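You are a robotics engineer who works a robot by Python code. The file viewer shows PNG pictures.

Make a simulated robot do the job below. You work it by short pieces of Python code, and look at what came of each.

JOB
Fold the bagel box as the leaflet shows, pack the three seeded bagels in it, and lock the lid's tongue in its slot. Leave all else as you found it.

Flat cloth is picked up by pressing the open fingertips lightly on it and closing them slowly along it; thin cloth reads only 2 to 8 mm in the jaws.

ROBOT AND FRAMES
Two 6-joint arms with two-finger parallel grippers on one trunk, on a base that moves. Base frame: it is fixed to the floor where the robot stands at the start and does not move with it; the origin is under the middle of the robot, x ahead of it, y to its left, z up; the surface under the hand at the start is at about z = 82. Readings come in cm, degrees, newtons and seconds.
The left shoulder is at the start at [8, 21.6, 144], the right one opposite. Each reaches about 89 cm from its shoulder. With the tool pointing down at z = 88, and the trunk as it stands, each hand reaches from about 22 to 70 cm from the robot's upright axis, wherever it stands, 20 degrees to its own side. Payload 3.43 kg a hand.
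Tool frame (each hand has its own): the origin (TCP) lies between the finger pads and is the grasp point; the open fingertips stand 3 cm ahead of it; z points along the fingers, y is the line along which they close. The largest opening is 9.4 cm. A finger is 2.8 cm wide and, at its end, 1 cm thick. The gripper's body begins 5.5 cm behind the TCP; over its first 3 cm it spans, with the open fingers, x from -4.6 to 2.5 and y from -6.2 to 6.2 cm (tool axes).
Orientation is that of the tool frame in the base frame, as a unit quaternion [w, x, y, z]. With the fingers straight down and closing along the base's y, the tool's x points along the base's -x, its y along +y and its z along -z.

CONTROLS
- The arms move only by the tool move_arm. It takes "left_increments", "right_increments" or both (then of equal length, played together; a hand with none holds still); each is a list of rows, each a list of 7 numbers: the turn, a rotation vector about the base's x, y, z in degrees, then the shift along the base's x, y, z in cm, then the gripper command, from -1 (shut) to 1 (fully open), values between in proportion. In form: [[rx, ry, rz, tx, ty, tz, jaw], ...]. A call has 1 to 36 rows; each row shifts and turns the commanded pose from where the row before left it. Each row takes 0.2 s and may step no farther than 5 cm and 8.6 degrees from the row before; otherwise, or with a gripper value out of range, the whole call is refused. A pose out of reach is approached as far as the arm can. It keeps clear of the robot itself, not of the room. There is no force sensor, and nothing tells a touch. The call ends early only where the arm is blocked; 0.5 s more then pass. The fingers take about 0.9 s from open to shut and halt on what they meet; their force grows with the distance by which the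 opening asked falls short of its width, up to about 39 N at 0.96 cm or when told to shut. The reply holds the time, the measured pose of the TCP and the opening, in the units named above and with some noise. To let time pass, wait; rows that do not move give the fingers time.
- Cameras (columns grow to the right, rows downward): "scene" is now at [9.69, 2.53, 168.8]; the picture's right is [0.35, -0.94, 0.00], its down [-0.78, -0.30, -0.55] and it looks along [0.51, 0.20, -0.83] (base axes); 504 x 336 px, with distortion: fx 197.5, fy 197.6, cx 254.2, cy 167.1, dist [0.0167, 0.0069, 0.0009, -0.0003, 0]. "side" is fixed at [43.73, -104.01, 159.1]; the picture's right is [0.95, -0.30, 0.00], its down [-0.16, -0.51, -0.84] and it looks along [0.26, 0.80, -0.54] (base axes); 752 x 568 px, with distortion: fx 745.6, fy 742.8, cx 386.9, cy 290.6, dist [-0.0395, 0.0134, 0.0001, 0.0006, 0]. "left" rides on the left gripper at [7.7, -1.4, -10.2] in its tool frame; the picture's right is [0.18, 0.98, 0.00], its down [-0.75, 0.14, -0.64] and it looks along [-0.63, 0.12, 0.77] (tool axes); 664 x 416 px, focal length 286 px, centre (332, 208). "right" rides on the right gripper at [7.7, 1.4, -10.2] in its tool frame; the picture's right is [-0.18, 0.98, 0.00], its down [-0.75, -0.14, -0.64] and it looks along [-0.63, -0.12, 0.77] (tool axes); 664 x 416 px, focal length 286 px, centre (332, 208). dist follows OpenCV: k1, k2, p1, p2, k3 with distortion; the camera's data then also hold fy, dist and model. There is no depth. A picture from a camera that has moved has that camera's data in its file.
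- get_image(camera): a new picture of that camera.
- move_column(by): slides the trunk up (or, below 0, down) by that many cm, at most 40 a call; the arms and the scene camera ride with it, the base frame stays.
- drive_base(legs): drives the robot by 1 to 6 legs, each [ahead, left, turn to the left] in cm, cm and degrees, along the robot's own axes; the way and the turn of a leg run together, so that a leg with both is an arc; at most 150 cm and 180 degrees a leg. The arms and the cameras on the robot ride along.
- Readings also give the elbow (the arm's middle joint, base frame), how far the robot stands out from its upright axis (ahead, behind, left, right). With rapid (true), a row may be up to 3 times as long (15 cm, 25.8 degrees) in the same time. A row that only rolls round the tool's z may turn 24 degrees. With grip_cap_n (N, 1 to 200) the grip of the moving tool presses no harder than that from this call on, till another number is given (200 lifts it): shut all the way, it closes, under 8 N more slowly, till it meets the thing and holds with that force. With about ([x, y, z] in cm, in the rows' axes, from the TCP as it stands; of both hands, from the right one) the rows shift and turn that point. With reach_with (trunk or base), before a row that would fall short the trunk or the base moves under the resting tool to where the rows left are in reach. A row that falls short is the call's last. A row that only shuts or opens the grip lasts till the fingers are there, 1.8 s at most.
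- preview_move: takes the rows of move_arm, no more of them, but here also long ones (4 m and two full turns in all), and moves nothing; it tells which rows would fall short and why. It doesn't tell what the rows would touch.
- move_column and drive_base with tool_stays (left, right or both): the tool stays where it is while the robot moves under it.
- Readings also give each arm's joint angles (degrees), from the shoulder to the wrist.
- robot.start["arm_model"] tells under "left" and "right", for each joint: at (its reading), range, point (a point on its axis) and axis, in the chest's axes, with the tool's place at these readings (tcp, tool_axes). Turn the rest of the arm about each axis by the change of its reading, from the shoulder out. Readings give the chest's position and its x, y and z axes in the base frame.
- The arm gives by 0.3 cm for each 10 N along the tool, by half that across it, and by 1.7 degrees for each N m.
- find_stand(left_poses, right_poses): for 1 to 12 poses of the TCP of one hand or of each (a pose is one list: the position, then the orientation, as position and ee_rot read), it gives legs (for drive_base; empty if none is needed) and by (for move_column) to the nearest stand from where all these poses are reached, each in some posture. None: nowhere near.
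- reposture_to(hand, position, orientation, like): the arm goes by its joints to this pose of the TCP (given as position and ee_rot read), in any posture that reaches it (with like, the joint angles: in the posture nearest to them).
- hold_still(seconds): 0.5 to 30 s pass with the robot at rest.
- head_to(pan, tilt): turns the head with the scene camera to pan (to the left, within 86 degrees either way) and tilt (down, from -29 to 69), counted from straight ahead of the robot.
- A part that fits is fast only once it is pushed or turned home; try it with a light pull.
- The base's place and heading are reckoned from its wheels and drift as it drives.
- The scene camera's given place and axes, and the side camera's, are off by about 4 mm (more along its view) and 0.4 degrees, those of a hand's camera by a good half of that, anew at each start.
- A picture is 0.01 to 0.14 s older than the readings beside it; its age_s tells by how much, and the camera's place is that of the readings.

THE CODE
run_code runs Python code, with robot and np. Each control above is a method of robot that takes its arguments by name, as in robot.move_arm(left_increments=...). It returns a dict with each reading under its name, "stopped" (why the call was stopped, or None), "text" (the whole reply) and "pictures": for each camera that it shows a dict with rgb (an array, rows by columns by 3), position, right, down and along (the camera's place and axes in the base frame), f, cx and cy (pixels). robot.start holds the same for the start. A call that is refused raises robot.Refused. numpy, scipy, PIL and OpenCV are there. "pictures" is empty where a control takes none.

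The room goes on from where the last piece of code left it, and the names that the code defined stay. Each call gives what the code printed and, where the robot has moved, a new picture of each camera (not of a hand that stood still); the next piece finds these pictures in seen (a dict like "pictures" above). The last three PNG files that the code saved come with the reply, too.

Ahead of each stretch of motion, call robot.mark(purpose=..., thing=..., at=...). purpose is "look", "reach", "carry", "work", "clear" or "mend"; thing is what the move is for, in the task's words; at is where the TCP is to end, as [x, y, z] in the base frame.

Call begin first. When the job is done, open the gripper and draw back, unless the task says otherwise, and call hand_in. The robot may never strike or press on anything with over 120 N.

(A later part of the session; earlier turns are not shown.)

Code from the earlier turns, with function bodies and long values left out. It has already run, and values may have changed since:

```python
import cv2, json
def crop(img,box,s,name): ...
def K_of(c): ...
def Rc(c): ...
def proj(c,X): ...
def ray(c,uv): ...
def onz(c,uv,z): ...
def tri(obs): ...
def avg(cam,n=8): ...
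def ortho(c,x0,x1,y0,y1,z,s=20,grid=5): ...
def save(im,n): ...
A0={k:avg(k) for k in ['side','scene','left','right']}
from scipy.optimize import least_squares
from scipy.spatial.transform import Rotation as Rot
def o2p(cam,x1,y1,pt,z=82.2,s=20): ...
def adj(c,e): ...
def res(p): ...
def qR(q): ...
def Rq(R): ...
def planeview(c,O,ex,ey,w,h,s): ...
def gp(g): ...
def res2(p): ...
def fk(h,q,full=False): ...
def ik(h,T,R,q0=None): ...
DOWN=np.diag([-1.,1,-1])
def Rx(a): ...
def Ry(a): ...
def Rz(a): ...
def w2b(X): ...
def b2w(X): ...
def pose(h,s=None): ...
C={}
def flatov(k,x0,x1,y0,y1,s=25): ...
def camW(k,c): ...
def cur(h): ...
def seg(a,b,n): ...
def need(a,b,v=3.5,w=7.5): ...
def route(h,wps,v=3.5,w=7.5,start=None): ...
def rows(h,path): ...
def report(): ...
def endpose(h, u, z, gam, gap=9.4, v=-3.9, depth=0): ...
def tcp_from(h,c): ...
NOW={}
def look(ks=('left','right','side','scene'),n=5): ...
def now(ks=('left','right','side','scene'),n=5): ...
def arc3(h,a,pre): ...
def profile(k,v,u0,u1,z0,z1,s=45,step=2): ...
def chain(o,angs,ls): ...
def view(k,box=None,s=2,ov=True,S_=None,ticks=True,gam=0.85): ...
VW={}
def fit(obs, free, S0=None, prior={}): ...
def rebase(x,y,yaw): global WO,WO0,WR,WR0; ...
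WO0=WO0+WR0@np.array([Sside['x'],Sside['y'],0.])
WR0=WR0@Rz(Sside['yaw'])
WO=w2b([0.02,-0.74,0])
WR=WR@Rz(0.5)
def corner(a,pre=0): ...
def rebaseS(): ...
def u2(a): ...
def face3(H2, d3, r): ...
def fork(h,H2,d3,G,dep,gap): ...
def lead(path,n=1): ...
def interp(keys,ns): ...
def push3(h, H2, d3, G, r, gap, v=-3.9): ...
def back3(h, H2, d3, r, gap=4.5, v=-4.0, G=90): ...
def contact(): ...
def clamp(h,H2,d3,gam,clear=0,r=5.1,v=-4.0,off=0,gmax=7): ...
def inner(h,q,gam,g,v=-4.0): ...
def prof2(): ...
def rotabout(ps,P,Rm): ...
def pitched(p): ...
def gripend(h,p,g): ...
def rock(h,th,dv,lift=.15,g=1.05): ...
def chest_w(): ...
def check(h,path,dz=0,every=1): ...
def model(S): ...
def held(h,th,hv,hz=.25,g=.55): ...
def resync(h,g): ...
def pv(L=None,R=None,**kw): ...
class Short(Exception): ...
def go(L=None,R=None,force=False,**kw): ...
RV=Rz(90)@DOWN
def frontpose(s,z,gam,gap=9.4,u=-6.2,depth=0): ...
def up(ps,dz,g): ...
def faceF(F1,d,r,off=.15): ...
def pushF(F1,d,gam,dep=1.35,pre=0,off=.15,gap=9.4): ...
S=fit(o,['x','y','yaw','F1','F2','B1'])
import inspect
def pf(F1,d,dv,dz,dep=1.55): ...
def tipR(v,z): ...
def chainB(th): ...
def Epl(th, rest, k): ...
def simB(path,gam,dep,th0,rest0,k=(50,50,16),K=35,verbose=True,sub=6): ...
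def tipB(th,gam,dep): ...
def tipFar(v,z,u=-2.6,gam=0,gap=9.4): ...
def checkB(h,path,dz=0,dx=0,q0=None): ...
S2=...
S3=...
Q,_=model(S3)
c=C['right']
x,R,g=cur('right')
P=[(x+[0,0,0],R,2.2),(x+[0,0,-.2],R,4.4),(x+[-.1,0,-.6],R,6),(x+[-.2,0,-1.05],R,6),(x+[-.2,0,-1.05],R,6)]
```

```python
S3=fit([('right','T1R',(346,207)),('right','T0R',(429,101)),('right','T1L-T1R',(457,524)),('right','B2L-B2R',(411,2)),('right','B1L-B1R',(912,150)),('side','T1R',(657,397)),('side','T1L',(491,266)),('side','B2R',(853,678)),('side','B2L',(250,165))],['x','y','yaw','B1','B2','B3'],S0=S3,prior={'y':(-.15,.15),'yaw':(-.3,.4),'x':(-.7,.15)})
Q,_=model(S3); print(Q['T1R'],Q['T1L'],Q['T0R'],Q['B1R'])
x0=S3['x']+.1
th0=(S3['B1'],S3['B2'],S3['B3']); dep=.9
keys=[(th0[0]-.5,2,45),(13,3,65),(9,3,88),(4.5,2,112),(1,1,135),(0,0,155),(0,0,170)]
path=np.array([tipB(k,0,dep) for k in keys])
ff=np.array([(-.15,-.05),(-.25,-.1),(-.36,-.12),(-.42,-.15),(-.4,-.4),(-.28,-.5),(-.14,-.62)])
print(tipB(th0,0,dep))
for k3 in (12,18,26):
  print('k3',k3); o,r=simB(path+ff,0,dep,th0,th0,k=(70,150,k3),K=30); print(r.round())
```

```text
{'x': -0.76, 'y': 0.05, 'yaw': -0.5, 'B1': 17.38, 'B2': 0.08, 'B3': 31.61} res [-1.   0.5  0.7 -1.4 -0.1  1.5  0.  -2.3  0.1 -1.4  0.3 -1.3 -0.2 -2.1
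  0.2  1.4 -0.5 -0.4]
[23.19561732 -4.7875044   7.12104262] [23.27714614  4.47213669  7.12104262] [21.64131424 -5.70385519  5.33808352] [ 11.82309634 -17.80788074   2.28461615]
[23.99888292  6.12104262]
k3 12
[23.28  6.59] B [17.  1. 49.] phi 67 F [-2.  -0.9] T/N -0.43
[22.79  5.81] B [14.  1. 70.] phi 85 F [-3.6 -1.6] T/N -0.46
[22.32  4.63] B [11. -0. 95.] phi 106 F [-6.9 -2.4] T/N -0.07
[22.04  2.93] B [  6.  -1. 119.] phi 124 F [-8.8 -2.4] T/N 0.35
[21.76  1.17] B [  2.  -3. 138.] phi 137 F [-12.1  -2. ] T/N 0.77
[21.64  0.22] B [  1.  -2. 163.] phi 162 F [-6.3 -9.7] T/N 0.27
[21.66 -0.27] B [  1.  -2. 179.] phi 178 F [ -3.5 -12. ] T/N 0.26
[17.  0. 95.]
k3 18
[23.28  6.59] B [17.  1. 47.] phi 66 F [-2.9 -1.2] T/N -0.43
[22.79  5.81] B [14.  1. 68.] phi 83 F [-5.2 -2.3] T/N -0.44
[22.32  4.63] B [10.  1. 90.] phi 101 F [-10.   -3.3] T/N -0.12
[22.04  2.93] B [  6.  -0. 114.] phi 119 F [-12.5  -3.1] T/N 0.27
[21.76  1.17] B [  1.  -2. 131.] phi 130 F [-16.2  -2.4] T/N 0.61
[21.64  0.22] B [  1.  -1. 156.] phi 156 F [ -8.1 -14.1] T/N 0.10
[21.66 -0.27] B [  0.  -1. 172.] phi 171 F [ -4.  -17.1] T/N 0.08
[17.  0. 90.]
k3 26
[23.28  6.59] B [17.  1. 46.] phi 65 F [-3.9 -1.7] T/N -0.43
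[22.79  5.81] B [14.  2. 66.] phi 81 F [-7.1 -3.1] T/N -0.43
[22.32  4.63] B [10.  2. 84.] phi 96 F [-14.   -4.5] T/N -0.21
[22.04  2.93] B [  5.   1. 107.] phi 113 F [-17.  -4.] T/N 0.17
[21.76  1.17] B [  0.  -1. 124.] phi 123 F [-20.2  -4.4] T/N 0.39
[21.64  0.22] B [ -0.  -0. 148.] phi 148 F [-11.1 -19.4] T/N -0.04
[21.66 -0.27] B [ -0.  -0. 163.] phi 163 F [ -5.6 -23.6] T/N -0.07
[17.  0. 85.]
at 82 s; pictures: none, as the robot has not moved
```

```python
keys=[(17,1,46),(13,2,64),(9,2,80),(4,1,96),(0,0,112),(0,0,132),(0,0,152),(0,0,170)]
path=np.array([tipB(k,0,.95) for k in keys])
ff=np.array([(-.12,-.05),(-.2,-.08),(-.32,-.1),(-.4,-.13),(-.42,-.25),(-.36,-.42),(-.26,-.55),(-.14,-.62)])
for k3 in (14,22): o,r=simB(path+ff,0,.95,th0,th0,k=(70,150,k3),K=30)
pts=[(23.55,6.1)]+list(path+ff+[-.6,0])
P=[tipFar(v,z,-2.5,g,6) for (v,z),g in zip(pts,[0,0,0,0,0,0,.5,1,1.5])]
check('right',P,every=2)
robot.mark(purpose='work',thing="lid's tongue",at=list(w2b(P[-1][0])))
go(None,P)
now(n=6)
S3.update(B1=0,B2=0,B3=165)
save(view('side',(280,180,420,310),s=7,S_=S3),'a.png'); save(view('right',(132,60,532,310),s=2.6,S_=S3),'b.png')
```

```text
[23.35  6.41] B [17.  1. 48.] phi 66 F [-2.3 -1. ] T/N -0.43
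[22.96  5.59] B [14.  0. 67.] phi 81 F [-4.  -1.8] T/N -0.45
[22.62  4.44] B [10. -0. 84.] phi 94 F [-7.8 -2.6] T/N -0.26
[22.52  2.73] B [  5.  -2. 101.] phi 105 F [-8.9 -2.3] T/N 0.01
[22.29  1.16] B [  2.  -3. 119.] phi 118 F [-8.8 -5.7] T/N -0.10
[21.94  0.73] B [  1.  -2. 139.] phi 138 F [-7.5 -9.2] T/N -0.04
[21.74  0.21] B [  1.  -2. 159.] phi 158 F [ -5.8 -11.9] T/N 0.07
[21.71 -0.28] B [  1.  -1. 176.] phi 176 F [ -3.6 -14.2] T/N 0.18
[23.35  6.41] B [17.  1. 46.] phi 64 F [-3.3 -1.4] T/N -0.43
[22.96  5.59] B [14.  1. 64.] phi 79 F [-5.9 -2.5] T/N -0.43
[22.62  4.44] B [10.  1. 79.] phi 90 F [-10.3  -3.4] T/N -0.33
[22.52  2.73] B [ 5. -1. 95.] phi 99 F [-13.5  -3.1] T/N -0.07
[22.29  1.16] B [  1.  -2. 111.] phi 110 F [-13.7  -7.8] T/N -0.16
[21.94  0.73] B [  1.  -1. 130.] phi 130 F [-11.9 -13.3] T/N -0.14
[21.74  0.21] B [  0.  -0. 150.] phi 149 F [ -8.7 -17.7] T/N -0.08
[21.71 -0.28] B [ -0.  -0. 166.] phi 166 F [ -4.8 -21. ] T/N -0.02
0 [20.6 -2.5  9.1] [-17.  52.  34.   0. -86. -77.] 0.0 cam z 19.4
2 [19.4 -2.5  8.6] [-18.  48.  41.   0. -89. -77.] 0.0 cam z 18.9
4 [18.9 -2.5  5.7] [-18.  49.  35.   0. -84. -77.] 0.0 cam z 16.0
6 [18.4 -2.5  3.8] [-18.  49.  30.   0. -80. -77.] 0.0 cam z 14.0
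8 [18.2 -2.5  2.8] [-18.  53.  21.   0. -76. -77.] 0.0 cam z 13.1
t 84.6 chest [10.1, 12.58, 136.32]
left at [2.04 7.77 3.61] err [-0.05 -0.32  1.12] rot err [-0.  -0.5 -0.6] gap 9.41 / 9.4 q [-18.8, 22.7, 0.0, 74.8, 5.7, -114.4, 19.2]
right at [18.39 -2.35  3.52] err [0.2  0.15 0.72] rot err [-0.1 -1.   0. ] gap 5.98 / 6 q [-18.0, 52.2, 0.0, 23.4, 0.1, -76.4, -76.6]
left tcp [2.08 7.86 3.48] err [-0.01 -0.22  1.  ] rot [ 0.06 -0.44 -0.68] tip+y [ 1.67 12.64  0.63] tip-y [0.7  3.28 0.61]
right tcp [18.29 -2.25  3.24] err [0.1  0.25 0.44] rot [-0.06 -0.96 -0.11] tip+y [15.27 -2.25  0.27] tip-y [21.25 -2.26  0.22]
at 85 s; pictures: scene, right, side, a.png, b.png
```

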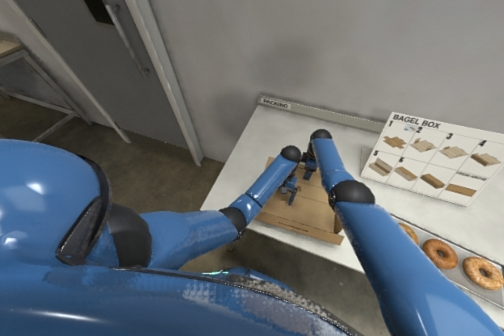

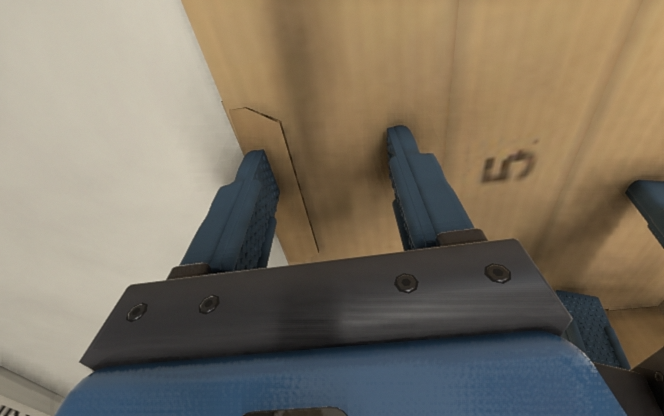

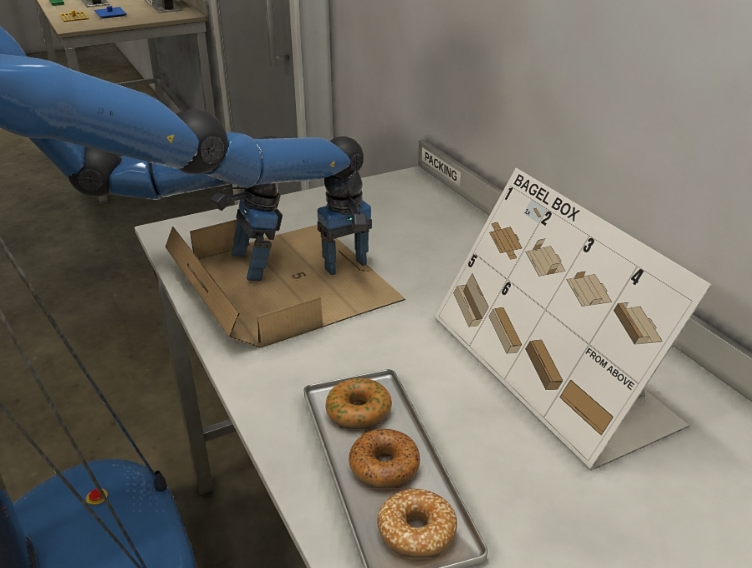

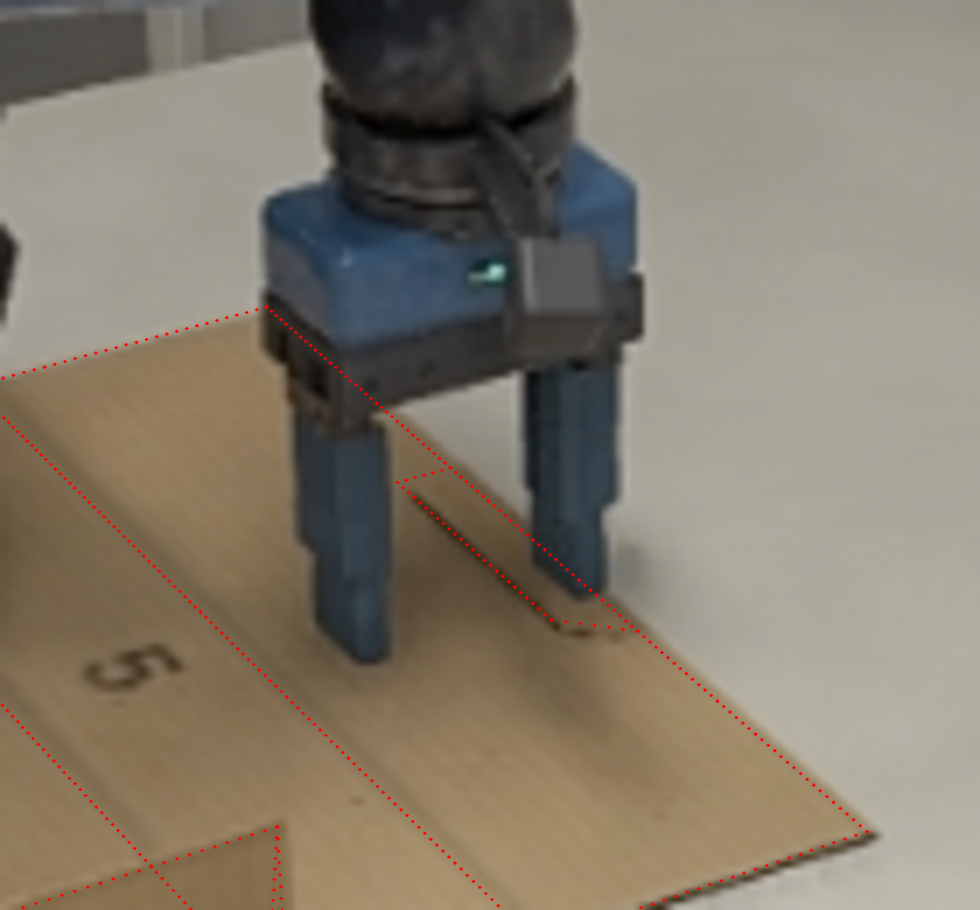

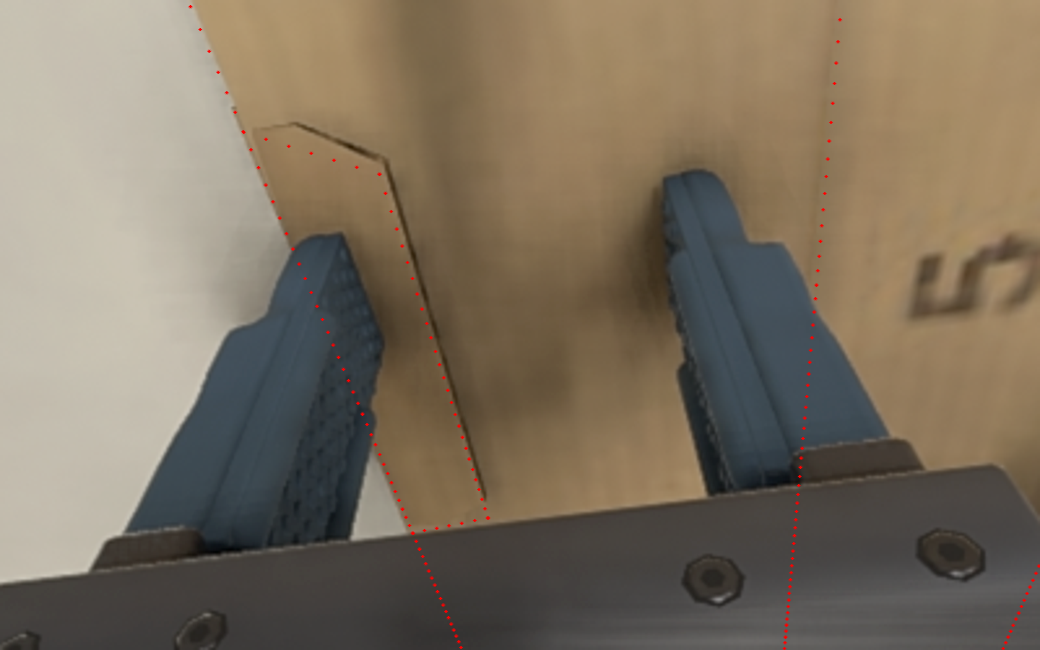

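```python
S.update(S3); rebaseS(); S.update(B1=17,B2=0,B3=90,F1=38,F2=81)
look(('side','scene'),n=10)
box=(295,360,500,568); im=view('side',box,s=4.5,ov=False)
BG0=[b2w([x,y,81.95+2.2]) for x,y in ((66.1,-21.8),(66.3,-33.9),(66.8,-45.7))]; print(np.round(BG0,2))
for b in BG0:
    for rr,zz in ((5,2.2),(3.1,4.05),(1.25,2.2)):
        a=np.linspace(0,2*np.pi,48,endpoint=False); X=np.c_[b[0]+rr*np.cos(a),b[1]+rr*np.sin(a),np.full(48,zz)]
        for q in (proj(C['side'],X)+.5-box[:2])*4.5-.5: cv2.circle(im,(int(q[0]),int(q[1])),1,(0,255,255),-1)
save(im,'a.png')
print(chest_w()[0], cur('left')[0], cur('right')[0]); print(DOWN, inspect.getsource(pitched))
for t in (15,25,35):
    print('tilt',t); R=Ry(-t)@DOWN
    checkB('left',[(np.array([-11,8,5.3])-R@[0,0,3],R,9.4),(np.array([-5.7,8,6.8])-R@[0,0,3],R,9.4),(np.array([-10,27,11])-R@[0,0,3],R,9.4)])
```

```text
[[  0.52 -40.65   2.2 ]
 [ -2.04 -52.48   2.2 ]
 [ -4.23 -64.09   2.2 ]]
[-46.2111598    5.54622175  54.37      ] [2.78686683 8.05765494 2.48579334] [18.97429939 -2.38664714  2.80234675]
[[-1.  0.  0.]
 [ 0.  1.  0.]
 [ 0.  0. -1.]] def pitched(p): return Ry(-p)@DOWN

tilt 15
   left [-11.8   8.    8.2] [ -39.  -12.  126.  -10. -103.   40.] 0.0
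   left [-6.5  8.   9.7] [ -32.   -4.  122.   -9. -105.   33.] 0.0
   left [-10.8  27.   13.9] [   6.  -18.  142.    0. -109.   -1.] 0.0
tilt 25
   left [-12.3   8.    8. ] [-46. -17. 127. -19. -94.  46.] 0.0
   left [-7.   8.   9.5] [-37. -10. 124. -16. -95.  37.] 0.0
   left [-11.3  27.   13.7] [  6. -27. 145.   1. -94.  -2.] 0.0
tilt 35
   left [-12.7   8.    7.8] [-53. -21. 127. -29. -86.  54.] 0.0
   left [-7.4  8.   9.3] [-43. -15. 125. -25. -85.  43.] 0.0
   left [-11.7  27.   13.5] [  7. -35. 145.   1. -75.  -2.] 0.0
at 85 s; pictures: a.png
```

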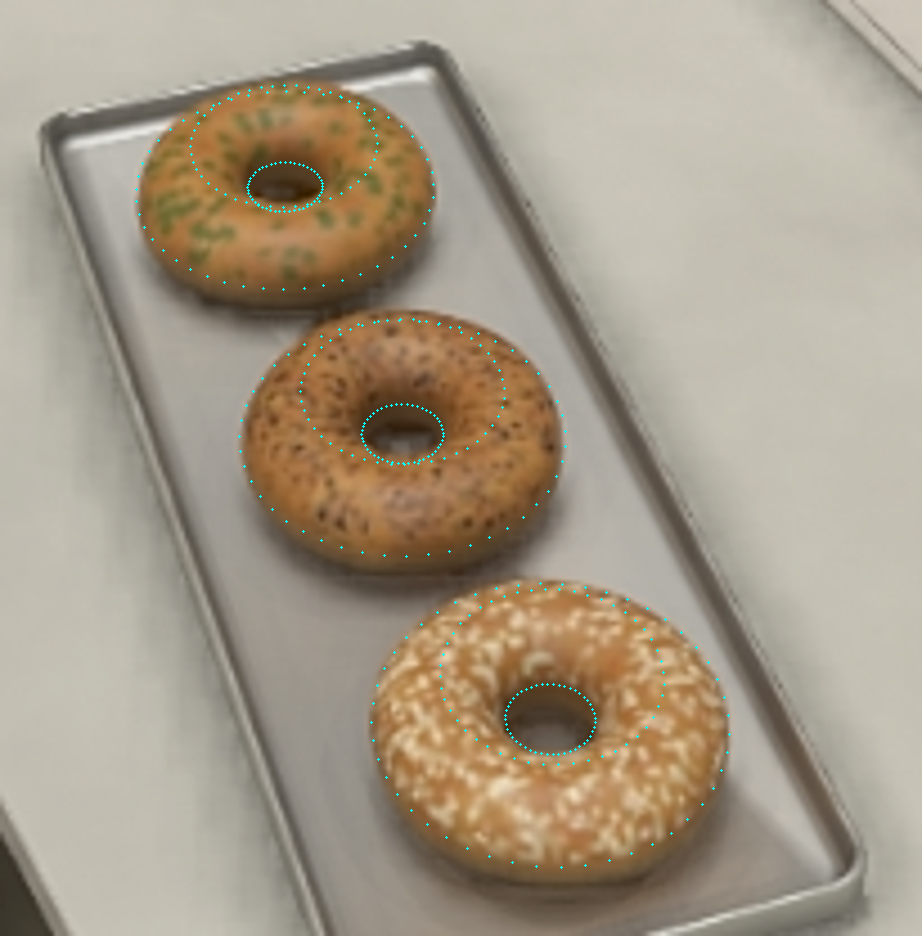

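```python
print('leaflet',onz(C['side'],(437,318),0),onz(C['side'],(590,468),0))
TILT=15; RB=Ry(-TILT)@RV
def bagelpose(c,gap=5.4,dz=0,h=.95,y0=.7,g0=4.35):
    # c: bagel centre (at its equator); inner pad tip in the funnel of the hole
    tip=np.array([c[0]-y0,c[1],c[2]+h]); return (tip+RB@[0,g0/2,-3]+[0,0,dz],RB,gap)
x,R,g=cur('right'); t0=x+R@[0,-g/2,3]; print(t0)
Rrel=[(x+[.45,0,1.3],R,6),(x+[.95,0,3.2],R,6),(x+[.9,0,5.8],R,6),(x+[1.0,0,8.2],R,6),(x+[.4,-.8,10.4],R,6)]
pre=bagelpose(BG0[0],dz=4.5)
Rgo=route('right',[(np.array([13,-12,15.]),Ry(-5)@RV,5.8),(np.array([2,-28,14.5]),Ry(-12)@RV,5.4),(pre[0]+[.5,2,1.5],RB,5.4),pre],start=Rrel[-1],v=4.4)
xl,Rl,gl=cur('left'); tipL=xl+Rl@[0,0,3]
def lpose(tip,R,g=9.4): return (np.array(tip)-R@[0,0,3],R,g)
Lrel=route('left',[lpose(tipL+[0,0,1.6],Rl)+(1,),lpose(tipL+[0,0,5],Rz(-3)@pitched(-10))+(2,),lpose(tipL+[-.5,1,9.5],pitched(2))+(2,),lpose([-1,18,12],pitched(10)),lpose([-5,27,12],pitched(15))],v=4.0)
Lp=[cur('left')]*4+Lrel; Rp=Rrel+Rgo
check('left',Lp,every=2); check('right',Rp,every=3); print(len(Lp),len(Rp)); print(pv(Lp,Rp))
for b in BG0: checkB('right',[bagelpose(b),bagelpose(b,dz=7.5)])
for u in (11,0,-11): checkB('right',[bagelpose([.3,u,2.05]),bagelpose([.3,u,2.05],dz=8)])
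```

```text
leaflet [[ 25.10771852 -26.15146741   0.        ]] [[ 22.48312989 -67.67495603   0.        ]]
[21.89462733 -2.36093438 -0.27515607]
0 [2.8 8.1 2.5] [ -18.   23.   73.    6. -113.   19.] 0.0 cam z 14.6
2 [2.8 8.1 2.5] [ -18.   23.   73.    6. -113.   19.] 0.0 cam z 14.6
4 [2.8 8.1 4.1] [ -18.   23.   75.    6. -115.   20.] 0.24 cam z 16.2
5 [2.6 8.1 5.8] [ -19.   20.   83.    5. -115.   21.] 0.71 cam z 17.7
6 [2.4 8.1 7.6] [ -19.   18.   90.    4. -115.   22.] 1.01 cam z 19.0
7 [1.8 8.6 9.9] [ -20.   14.   99.    2. -115.   23.] 1.14 cam z 20.6
8 [ 1.3  9.1 12.1] [ -21.   11.  108.   -1. -115.   25.] 1.07 cam z 22.1
9 [ 0.3 12.1 13.1] [ -18.    7.  114.   -2. -115.   21.] 1.18 cam z 22.7
10 [-0.6 15.  14. ] [ -15.    4.  121.   -3. -115.   18.] 1.14 cam z 23.2
11 [-1.5 18.  15. ] [ -11.    1.  126.   -3. -115.   13.] 0.99 cam z 23.7
12 [-2.9 21.  14.9] [  -6.   -2.  130.   -2. -115.    9.] 0.55 cam z 23.4
14 [-5.8 27.  14.9] [   5.   -9.  136.    0. -113.   -1.] 0.0 cam z 22.8
0 [19.4 -2.4  4.1] [-18.  55.  19.   0. -76. -77.] 0.0 cam z 14.4
3 [20.  -2.4 11. ] [-17.  50.  42.   0. -94. -77.] 0.0 cam z 21.3
6 [15.1 -9.1 14.4] [ -12.   34.   77.   -0. -109.  -82.] 0.0 cam z 24.6
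9 [  8.6 -18.4  14.8] [  -2.   21.  100.    0. -113.  -92.] 0.0 cam z 24.8
12 [  2.  -28.   14.5] [  13.   11.  113.    4. -113. -105.] 0.0 cam z 24.3
15 [ -2.6 -38.7  11.5] [  31.    9.  110.    9. -106. -121.] 0.0 cam z 21.1
16 [ -3.1 -40.7  10. ] [  33.    9.  107.    9. -104. -124.] 0.0 cam z 19.6
15 17
left hand would fall short: row 5, 6, 7, 8, 9, 10, 11, 12 (row 5: joint 5 at its end (1 is at the shoulder); short by 0.5 cm and 0.0 degrees; another posture of the arm reaches the last pose; with reach_with the robot looks for a place from which the rows are in reach)
   right [ -3.1 -40.7   5.5] [  33.    7.  101.    9.  -96. -126.] 0.0
   right [ -3.1 -40.7  13. ] [  33.   11.  110.    9. -109. -124.] 0.0
   right [ -5.6 -52.5   5.5] [  47.   17.   87.   12.  -95. -139.] 0.0
   right [ -5.6 -52.5  13. ] [  47.   20.   96.   12. -107. -137.] 0.0
   right [ -7.8 -64.1   5.5] [  57.   32.   63.   13.  -88. -150.] 0.0
   right [ -7.8 -64.1  13. ] [  57.   34.   75.   13. -101. -147.] 0.0
   right [-3.3 11.   5.3] [-46.  10.  96. -10. -95. -50.] 0.0
   right [-3.3 11.  13.3] [ -46.   14.  106.  -10. -109.  -53.] 0.0
   right [-3.3  0.   5.3] [-32.   0. 108.  -7. -96. -63.] 0.0
   right [-3.3  0.  13.3] [ -32.    5.  119.   -7. -110.  -65.] 0.0
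   right [ -3.3 -11.    5.3] [-14.  -5. 114.  -3. -95. -80.] 0.0
   right [ -3.3 -11.   13.3] [ -14.   -1.  125.   -3. -110.  -81.] 0.0
at 85 s; pictures: scene, side
```

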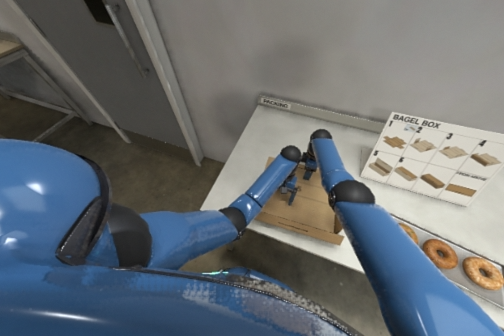

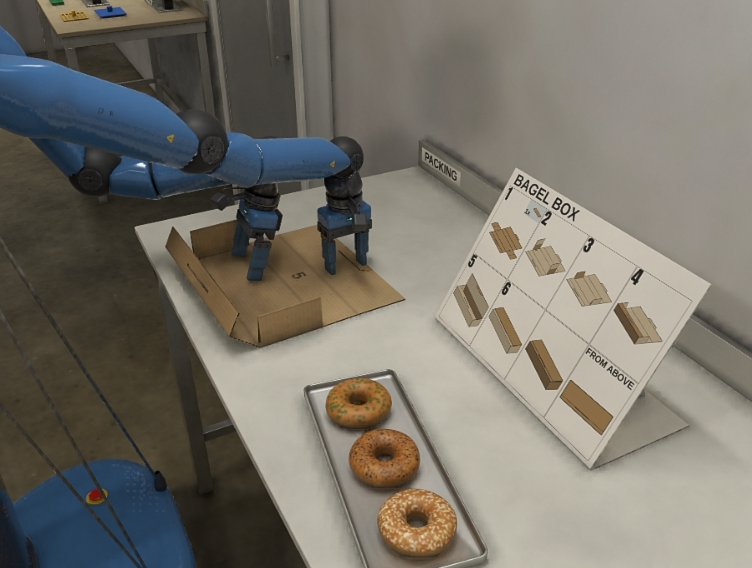

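```python
Lrel=route('left',[lpose(tipL+[0,0,1.7],Rz(-5)@pitched(-15))+(1,),lpose(tipL+[0,0,5],Rz(-3)@pitched(-2))+(2,),lpose(tipL+[-.5,1,9.3],pitched(10))+(2,),lpose([-1,18,10.5],pitched(15)),lpose([-5,27,10.5],pitched(18))],v=4.0)
Lp=[cur('left')]*4+Lrel
check('left',Lp[4:],every=2)
robot.mark(purpose='clear',thing="lid's tongue",at=list(w2b(Rrel[-1][0])))
go(Lp[:5],Rp[:5],grip_cap_n=200)
robot.mark(purpose='reach',thing='first seeded bagel',at=list(w2b(bagelpose(BG0[0])[0])))
go(Lp[5:],Rp[5:])
now(n=8)
save(view('side',(150,180,430,365),s=3.6),'a.png'); save(view('right',s=1.6,ov=False),'b.png')
```

```text
0 [2.6 8.1 4.2] [ -19.   21.   79.    5. -115.   19.] 0.0 cam z 16.1
2 [2.  8.1 7.6] [ -21.   14.   97.    1. -113.   22.] 0.0 cam z 18.2
4 [ 0.8  9.1 11.9] [ -23.    8.  112.   -5. -112.   25.] 0.0 cam z 20.7
6 [-0.9 15.  12.9] [ -16.    1.  122.   -5. -111.   18.] 0.0 cam z 21.1
8 [-3.2 21.  13.4] [  -7.   -6.  130.   -3. -109.   10.] 0.0 cam z 21.1
10 [-5.9 27.  13.4] [   5.  -12.  136.    0. -106.   -1.] 0.0 cam z 20.7
t 86.7 chest [10.68, 12.55, 136.4]
left at [2.7  7.87 4.4 ] err [ 0.07 -0.2   0.17] rot err [ 0.9 -0.1 -0.4] gap 9.42 / 9.4 q [-19.5, 20.5, 0.0, 80.3, 4.3, -115.3, 19.9]
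right at [19.23 -2.96 13.2 ] err [-0.15  0.23 -0.  ] rot err [ 0.2  0.1 -0.1] gap 5.98 / 6 q [-17.2, 46.2, 0.0, 53.6, 0.4, -101.3, -77.3]
t 90.3 chest [10.68, 12.56, 136.4]
left at [-5.83 26.97 13.33] err [ 0.1  -0.03 -0.02] rot err [0.6 0.1 0.1] gap 9.42 / 9.4 q [4.9, -12.6, 0.0, 136.7, -0.5, -106.3, -0.9]
right at [ -2.9  -40.32   9.89] err [ 0.16  0.33 -0.09] rot err [0.1 0.3 0.1] gap 5.43 / 5.4 q [33.3, 8.3, 0.0, 107.8, 9.3, -104.2, -124.4]
left tcp [-5.77 26.95 13.41] err [ 0.16 -0.05  0.05] rot [0.66 0.17 0.12] tip+y [-4.86 31.69 10.61] tip-y [-4.84 22.27 10.5 ]
right tcp [ -3.21 -40.28   9.8 ] err [-0.15  0.37 -0.19] rot [0.18 0.27 0.24] tip+y [ -5.08 -40.28   6.21] tip-y [  0.17 -40.26   7.59]
at 90 s; pictures: scene, right, left, side, a.png, b.png
```

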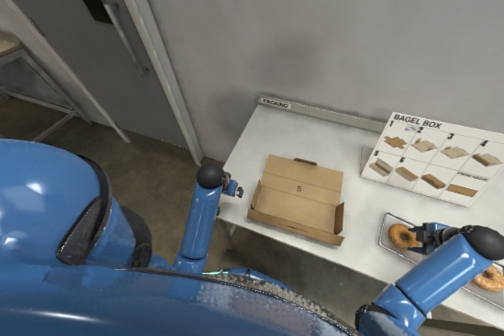

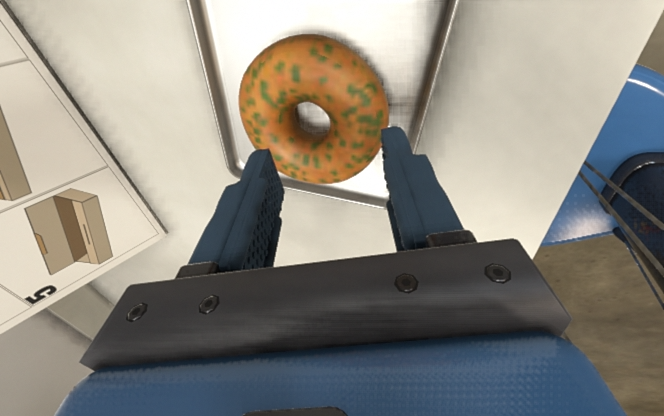

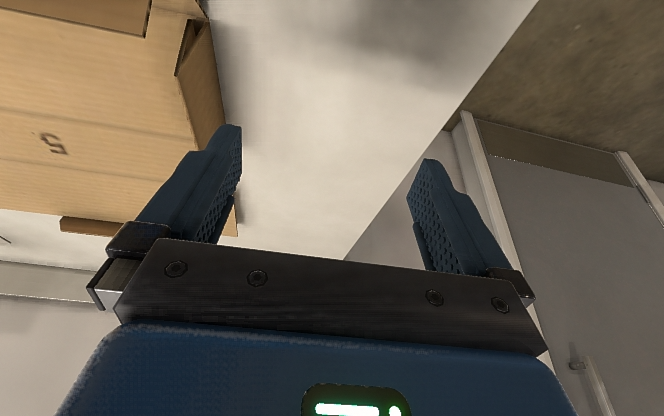

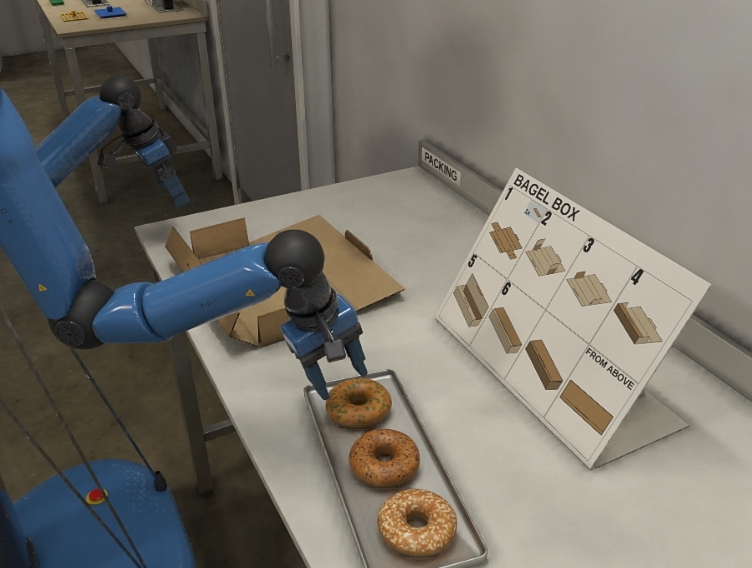

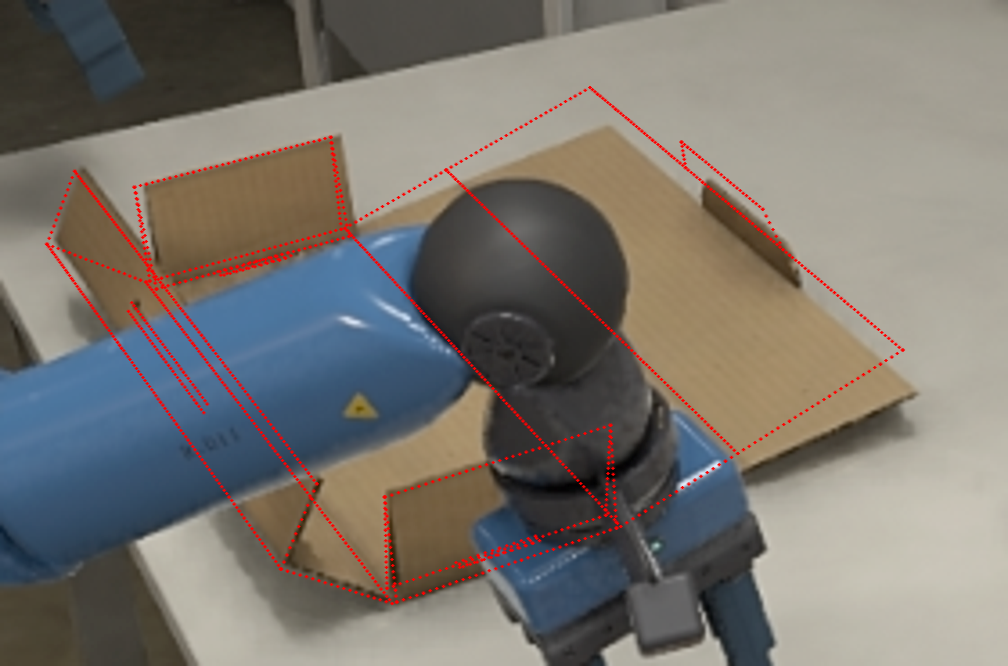

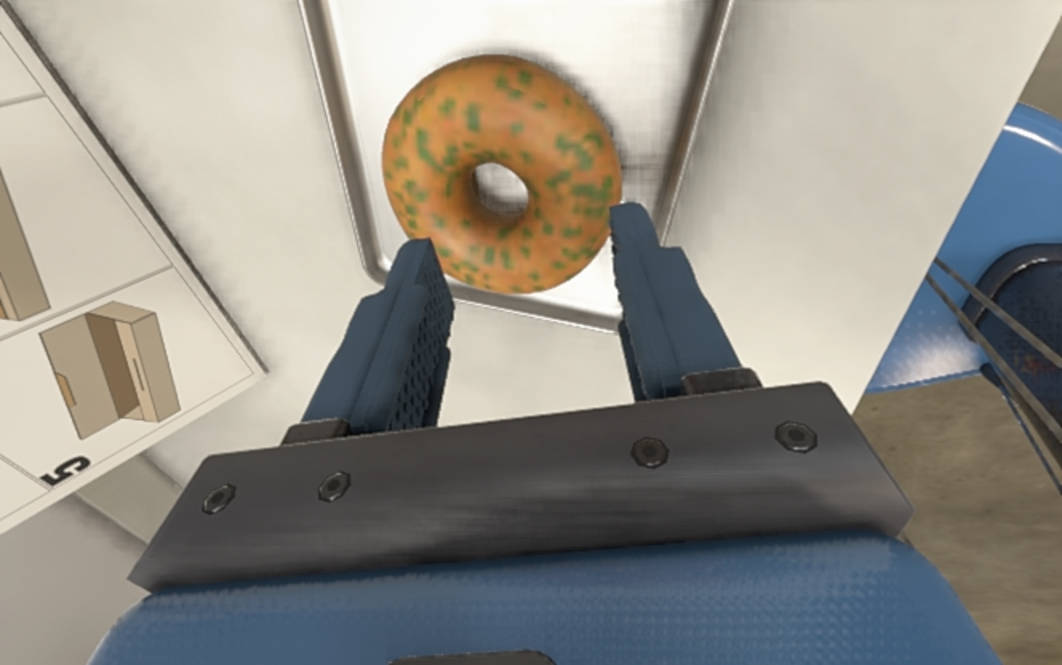

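```python
def bag_edges(c,ctr,rad=6.2):
    rgb=c['rgb'].astype(float); r,g,b=rgb[...,0],rgb[...,1],rgb[...,2]
    sat=(np.maximum(r,g)-b)/(np.maximum(r,g)+8)
    big=cv2.resize(sat,None,fx=4,fy=4,interpolation=cv2.INTER_CUBIC)
    m=(big>.33).astype(np.uint8); m=cv2.morphologyEx(m,cv2.MORPH_CLOSE,np.ones((9,9),np.uint8))
    cs,_=cv2.findContours(m,cv2.RETR_LIST,cv2.CHAIN_APPROX_NONE)
    pts=np.vstack([q[::6,0] for q in cs if len(q)>120]).astype(float); pts=(pts+.5)/4-.5
    X=onz(c,pts,ctr[2]); k=np.linalg.norm(X[:,:2]-np.array(ctr[:2]),axis=1)<rad
    return pts[k]
AA=np.linspace(0,2*np.pi,180,endpoint=False)
def ringdist(c,pts,p):
    d=ray(c,pts); X=np.c_[p[0]+p[3]*np.cos(AA),p[1]+p[3]*np.sin(AA),np.full(180,p[2])]-c['position']
    return np.sqrt(np.maximum((X**2).sum(1)[None]-(d@X.T)**2,0)).min(1)-p[4]
def fitbag(cams,p0,free=(0,1,2,3,4)):
    E={k:bag_edges(C[k],p0[:3]) for k in cams}; p=np.array(p0,float); free=list(free)
    def f(x):
        p[free]=x; return np.concatenate([ringdist(C[k],E[k],p) for k in cams])
    s=least_squares(f,p[free].copy(),loss='cauchy',f_scale=.05); r=f(s.x)
    print(p.round(2),'n',len(r),'inl',(abs(r)<.1).mean().round(2)); return p.copy(),E
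def showbag(k,p,E,box,s):
    im=view(k,box,s=s,ov=False)
    for q,r in zip(E[k],ringdist(C[k],E[k],p)):
        q=(q+.5-box[:2])*s-.5; cv2.circle(im,(int(q[0]),int(q[1])),1,(0,255,0) if abs(r)<.1 else (255,0,0),-1)
    return im
p,E=fitbag(['right'],[*BG0[0],3.1,1.85],free=(0,1,3,4))
p2,E2=fitbag(['right','side'],[*BG0[0],3.1,1.85])
for b in BG0: fitbag(['side'],[*b,3.1,1.85],free=(0,1,3,4))
save(showbag('right',p,E,(200,0,470,230),4),'a.png')
print(NOW['right'][0]-cur('right')[0])
for uv in ((668/1.6,230/1.6),(722/1.6,10/1.6)): print('rim',onz(C['right'],uv,1.3))
```

```text
[-4.000e-02 -4.057e+01  2.200e+00  3.040e+00  1.760e+00] n 354 inl 0.83
[  0.09 -40.45   1.93   3.1    1.78] n 463 inl 0.67
[  0.34 -40.93   2.2    3.19   1.76] n 109 inl 0.9
[ -2.21 -52.72   2.2    2.88   1.99] n 115 inl 0.87
[ -4.51 -64.41   2.2    3.39   1.59] n 143 inl 0.65
[-0.15391095  0.37032007 -0.18632702]
rim [[ -6.64406473 -37.97212737   1.3       ]]
rim [[ -8.13272903 -45.31666445   1.3       ]]
at 90 s; pictures: a.png
```

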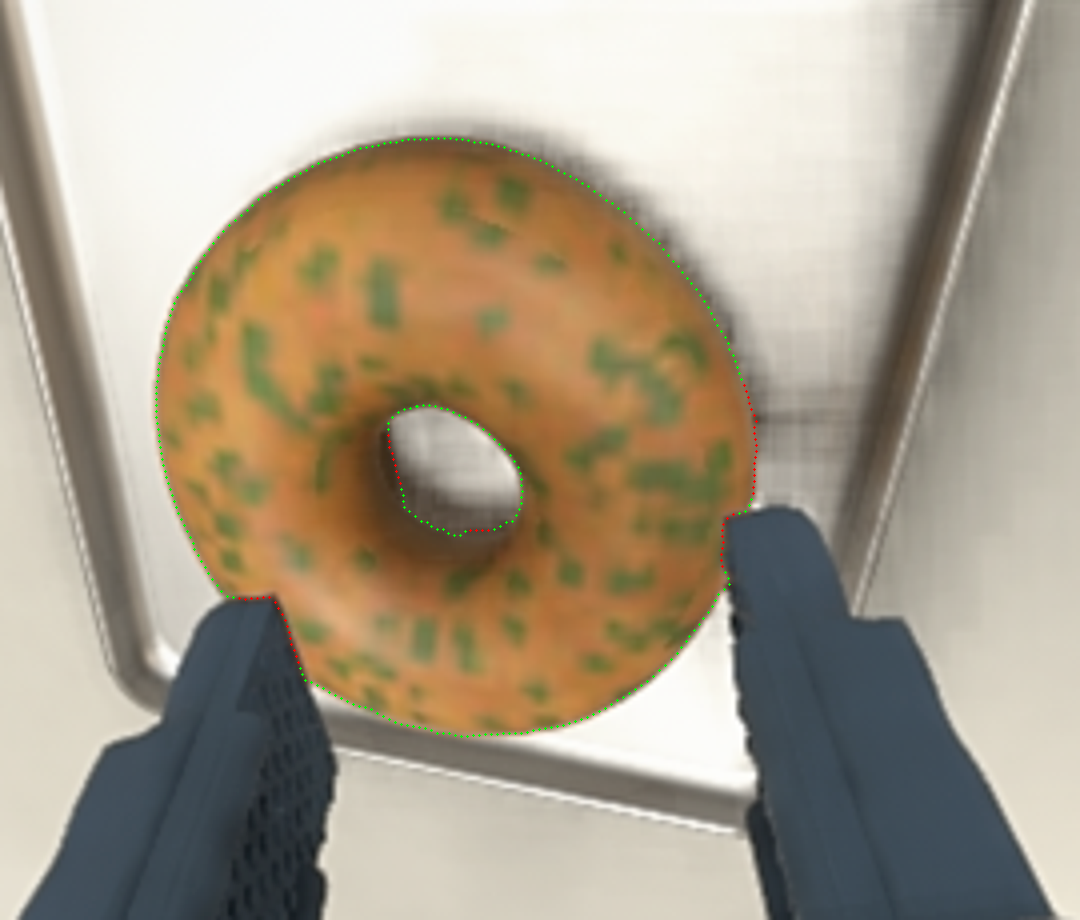

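```python
cB=np.array([0.18,-40.85,2.12])
G=bagelpose(cB,h=.85,g0=4.3)
P=[up(G,2.2,5.4),up(G,.7,5.4),G]
robot.mark(purpose='reach',thing='first seeded bagel',at=list(w2b(G[0])))
go(None,P+[(G[0],G[1],0)],grip_cap_n=12)
now(n=6)
save(view('right',(132,20,532,280),s=2.6,ov=False),'b.png'); save(view('side',(285,320,425,450),s=6,ov=False),'a.png')
```

```text
t 95.3 chest [10.71, 12.57, 136.4]
left at [-5.81 26.97 13.32] err [ 0.12 -0.03 -0.03] rot err [0.6 0.1 0.1] gap 9.42 / 9.4 q [4.9, -12.6, 0.0, 136.7, -0.5, -106.3, -0.9]
right at [ -3.43 -40.45   5.35] err [-0.06  0.4   0.04] rot err [-0.3 -0.   0.3] gap 1.62 / 0 q [33.9, 5.9, 0.0, 102.3, 9.1, -96.1, -126.4]
Traceback (most recent call last):
  File "code89", line 6, in <module>
    now(n=6)
    ~~~^^^^^
  File "code13", line 6, in now
    look(ks,n)
    ~~~~^^^^^^
  File "code12", line 8, in look
    c=avg(k,n); C[k]=camW(k,c)
                     ~~~~^^^^^
  File "code11", line 8, in camW
    elif k=='side': c=adj(c,E[k]); O,R=WO0,WR0
                            ~^^^
KeyError: 'side'
at 96 s; pictures: scene, right, side
```

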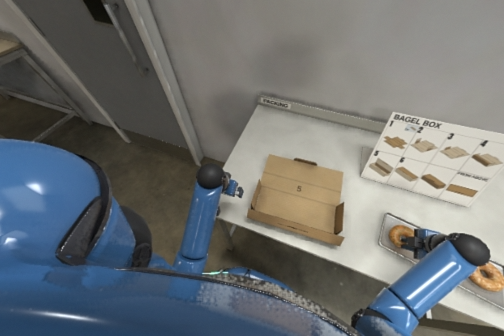

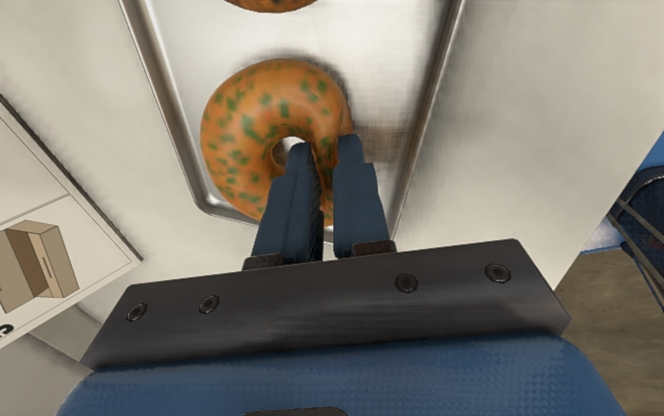

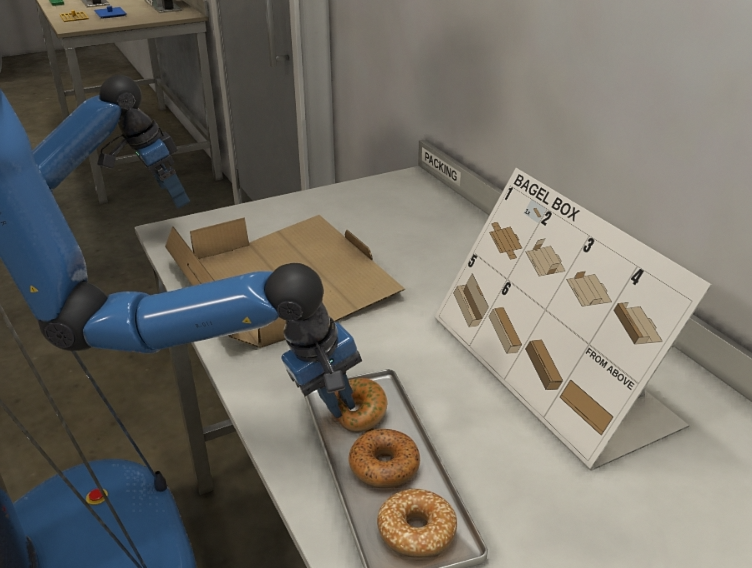

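```python
def axes(c): return np.array([c['right'],c['down'],c['along']]).T
raw=avg('side',2); old=C['side']
Enew={'side':np.r_[WR0@old['position']+WO0-raw['position'],np.degrees(Rot.from_matrix(WR0@axes(old)@axes(raw).T).as_rotvec())]}
raw=avg('scene',2); old=C['scene']; Rt=Rc(raw).T@Rc(A0['scene'])
e=np.r_[WR@old['position']+WO-raw['position'],np.degrees(Rot.from_matrix(WR@axes(old)@axes(raw).T).as_rotvec())]
Enew['scene']=np.r_[Rt.T@e[:3],Rt.T@e[3:]]
E=Enew; print(E)
now(n=8); print(C['side']['position'],C['side']['along'])
save(view('right',(182,30,432,260),s=4,ov=False),'b.png'); save(view('side',(295,350,405,450),s=8,ov=False),'a.png')
```

```text
{'side': array([ 0.09318836,  0.03098348,  0.1183621 , -0.22747304, -0.01625745,
       -0.2656968 ]), 'scene': array([ 0.20482287, -0.00624403,  0.16525921,  0.06482747, -0.3840853 ,
        0.07768569])}
left tcp [-5.78 26.95 13.4 ] err [ 0.15 -0.05  0.05] rot [0.65 0.17 0.12] tip+y [-4.87 31.7  10.6 ] tip-y [-4.85 22.28 10.49]
right tcp [ -3.58 -40.69   5.13] err [-0.2   0.16 -0.18] rot [ 0.21 -0.13  0.28] tip+y [ -3.58 -40.68   2.02] tip-y [ -2.01 -40.67   2.44]
[ -40.38033569 -115.86912039   77.2683621 ] [ 0.43839719  0.71707666 -0.54180612]
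at 96 s; pictures: b.png, a.png
```

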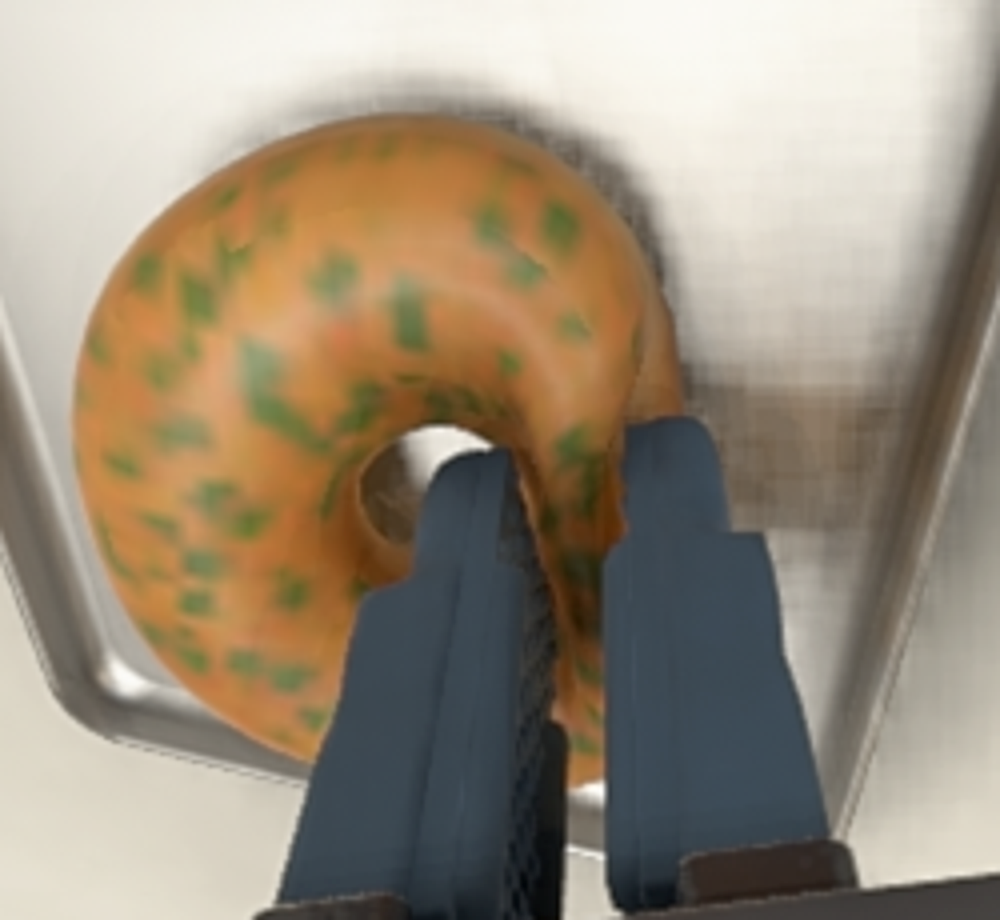

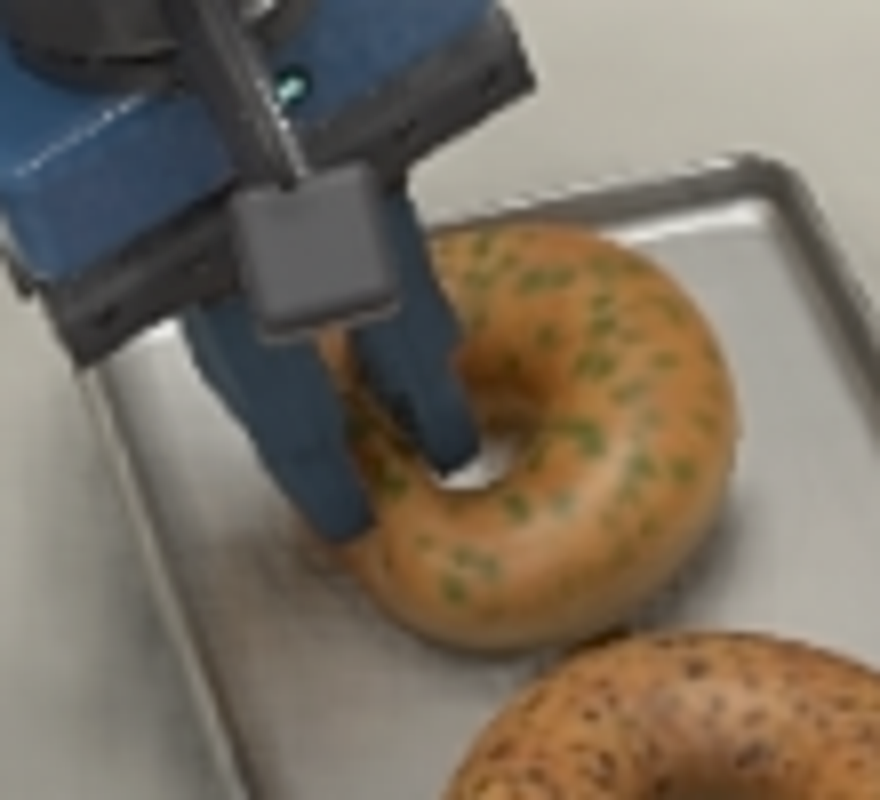

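```python
robot.mark(purpose='mend',thing='first seeded bagel',at=list(w2b(G[0])))
go(None,[(G[0],G[1],2.7)],grip_cap_n=8)
now(n=8)
save(view('right',(182,30,432,260),s=4,ov=False),'b.png'); save(view('side',(295,350,405,450),s=8,ov=False),'a.png')
```

```text
t 96.8 chest [10.66, 12.54, 136.4]
left at [-5.85 26.95 13.34] err [ 0.08 -0.05 -0.01] rot err [0.6 0.1 0.1] gap 9.42 / 9.4 q [4.9, -12.6, 0.0, 136.7, -0.5, -106.3, -0.9]
right at [ -3.45 -40.49   5.39] err [-0.08  0.36  0.08] rot err [-0.2  0.   0.3] gap 2.69 / 2.7 q [33.9, 6.0, 0.0, 102.2, 9.1, -96.2, -126.4]
left tcp [-5.79 26.93 13.41] err [ 0.14 -0.07  0.06] rot [0.66 0.16 0.11] tip+y [-4.88 31.68 10.61] tip-y [-4.86 22.26 10.5 ]
right tcp [ -3.49 -40.63   5.24] err [-0.12  0.22 -0.07] rot [-0.18  0.15  0.19] tip+y [ -4.02 -40.64   1.99] tip-y [ -1.42 -40.63   2.68]
at 97 s; pictures: scene, right, side, b.png, a.png
```

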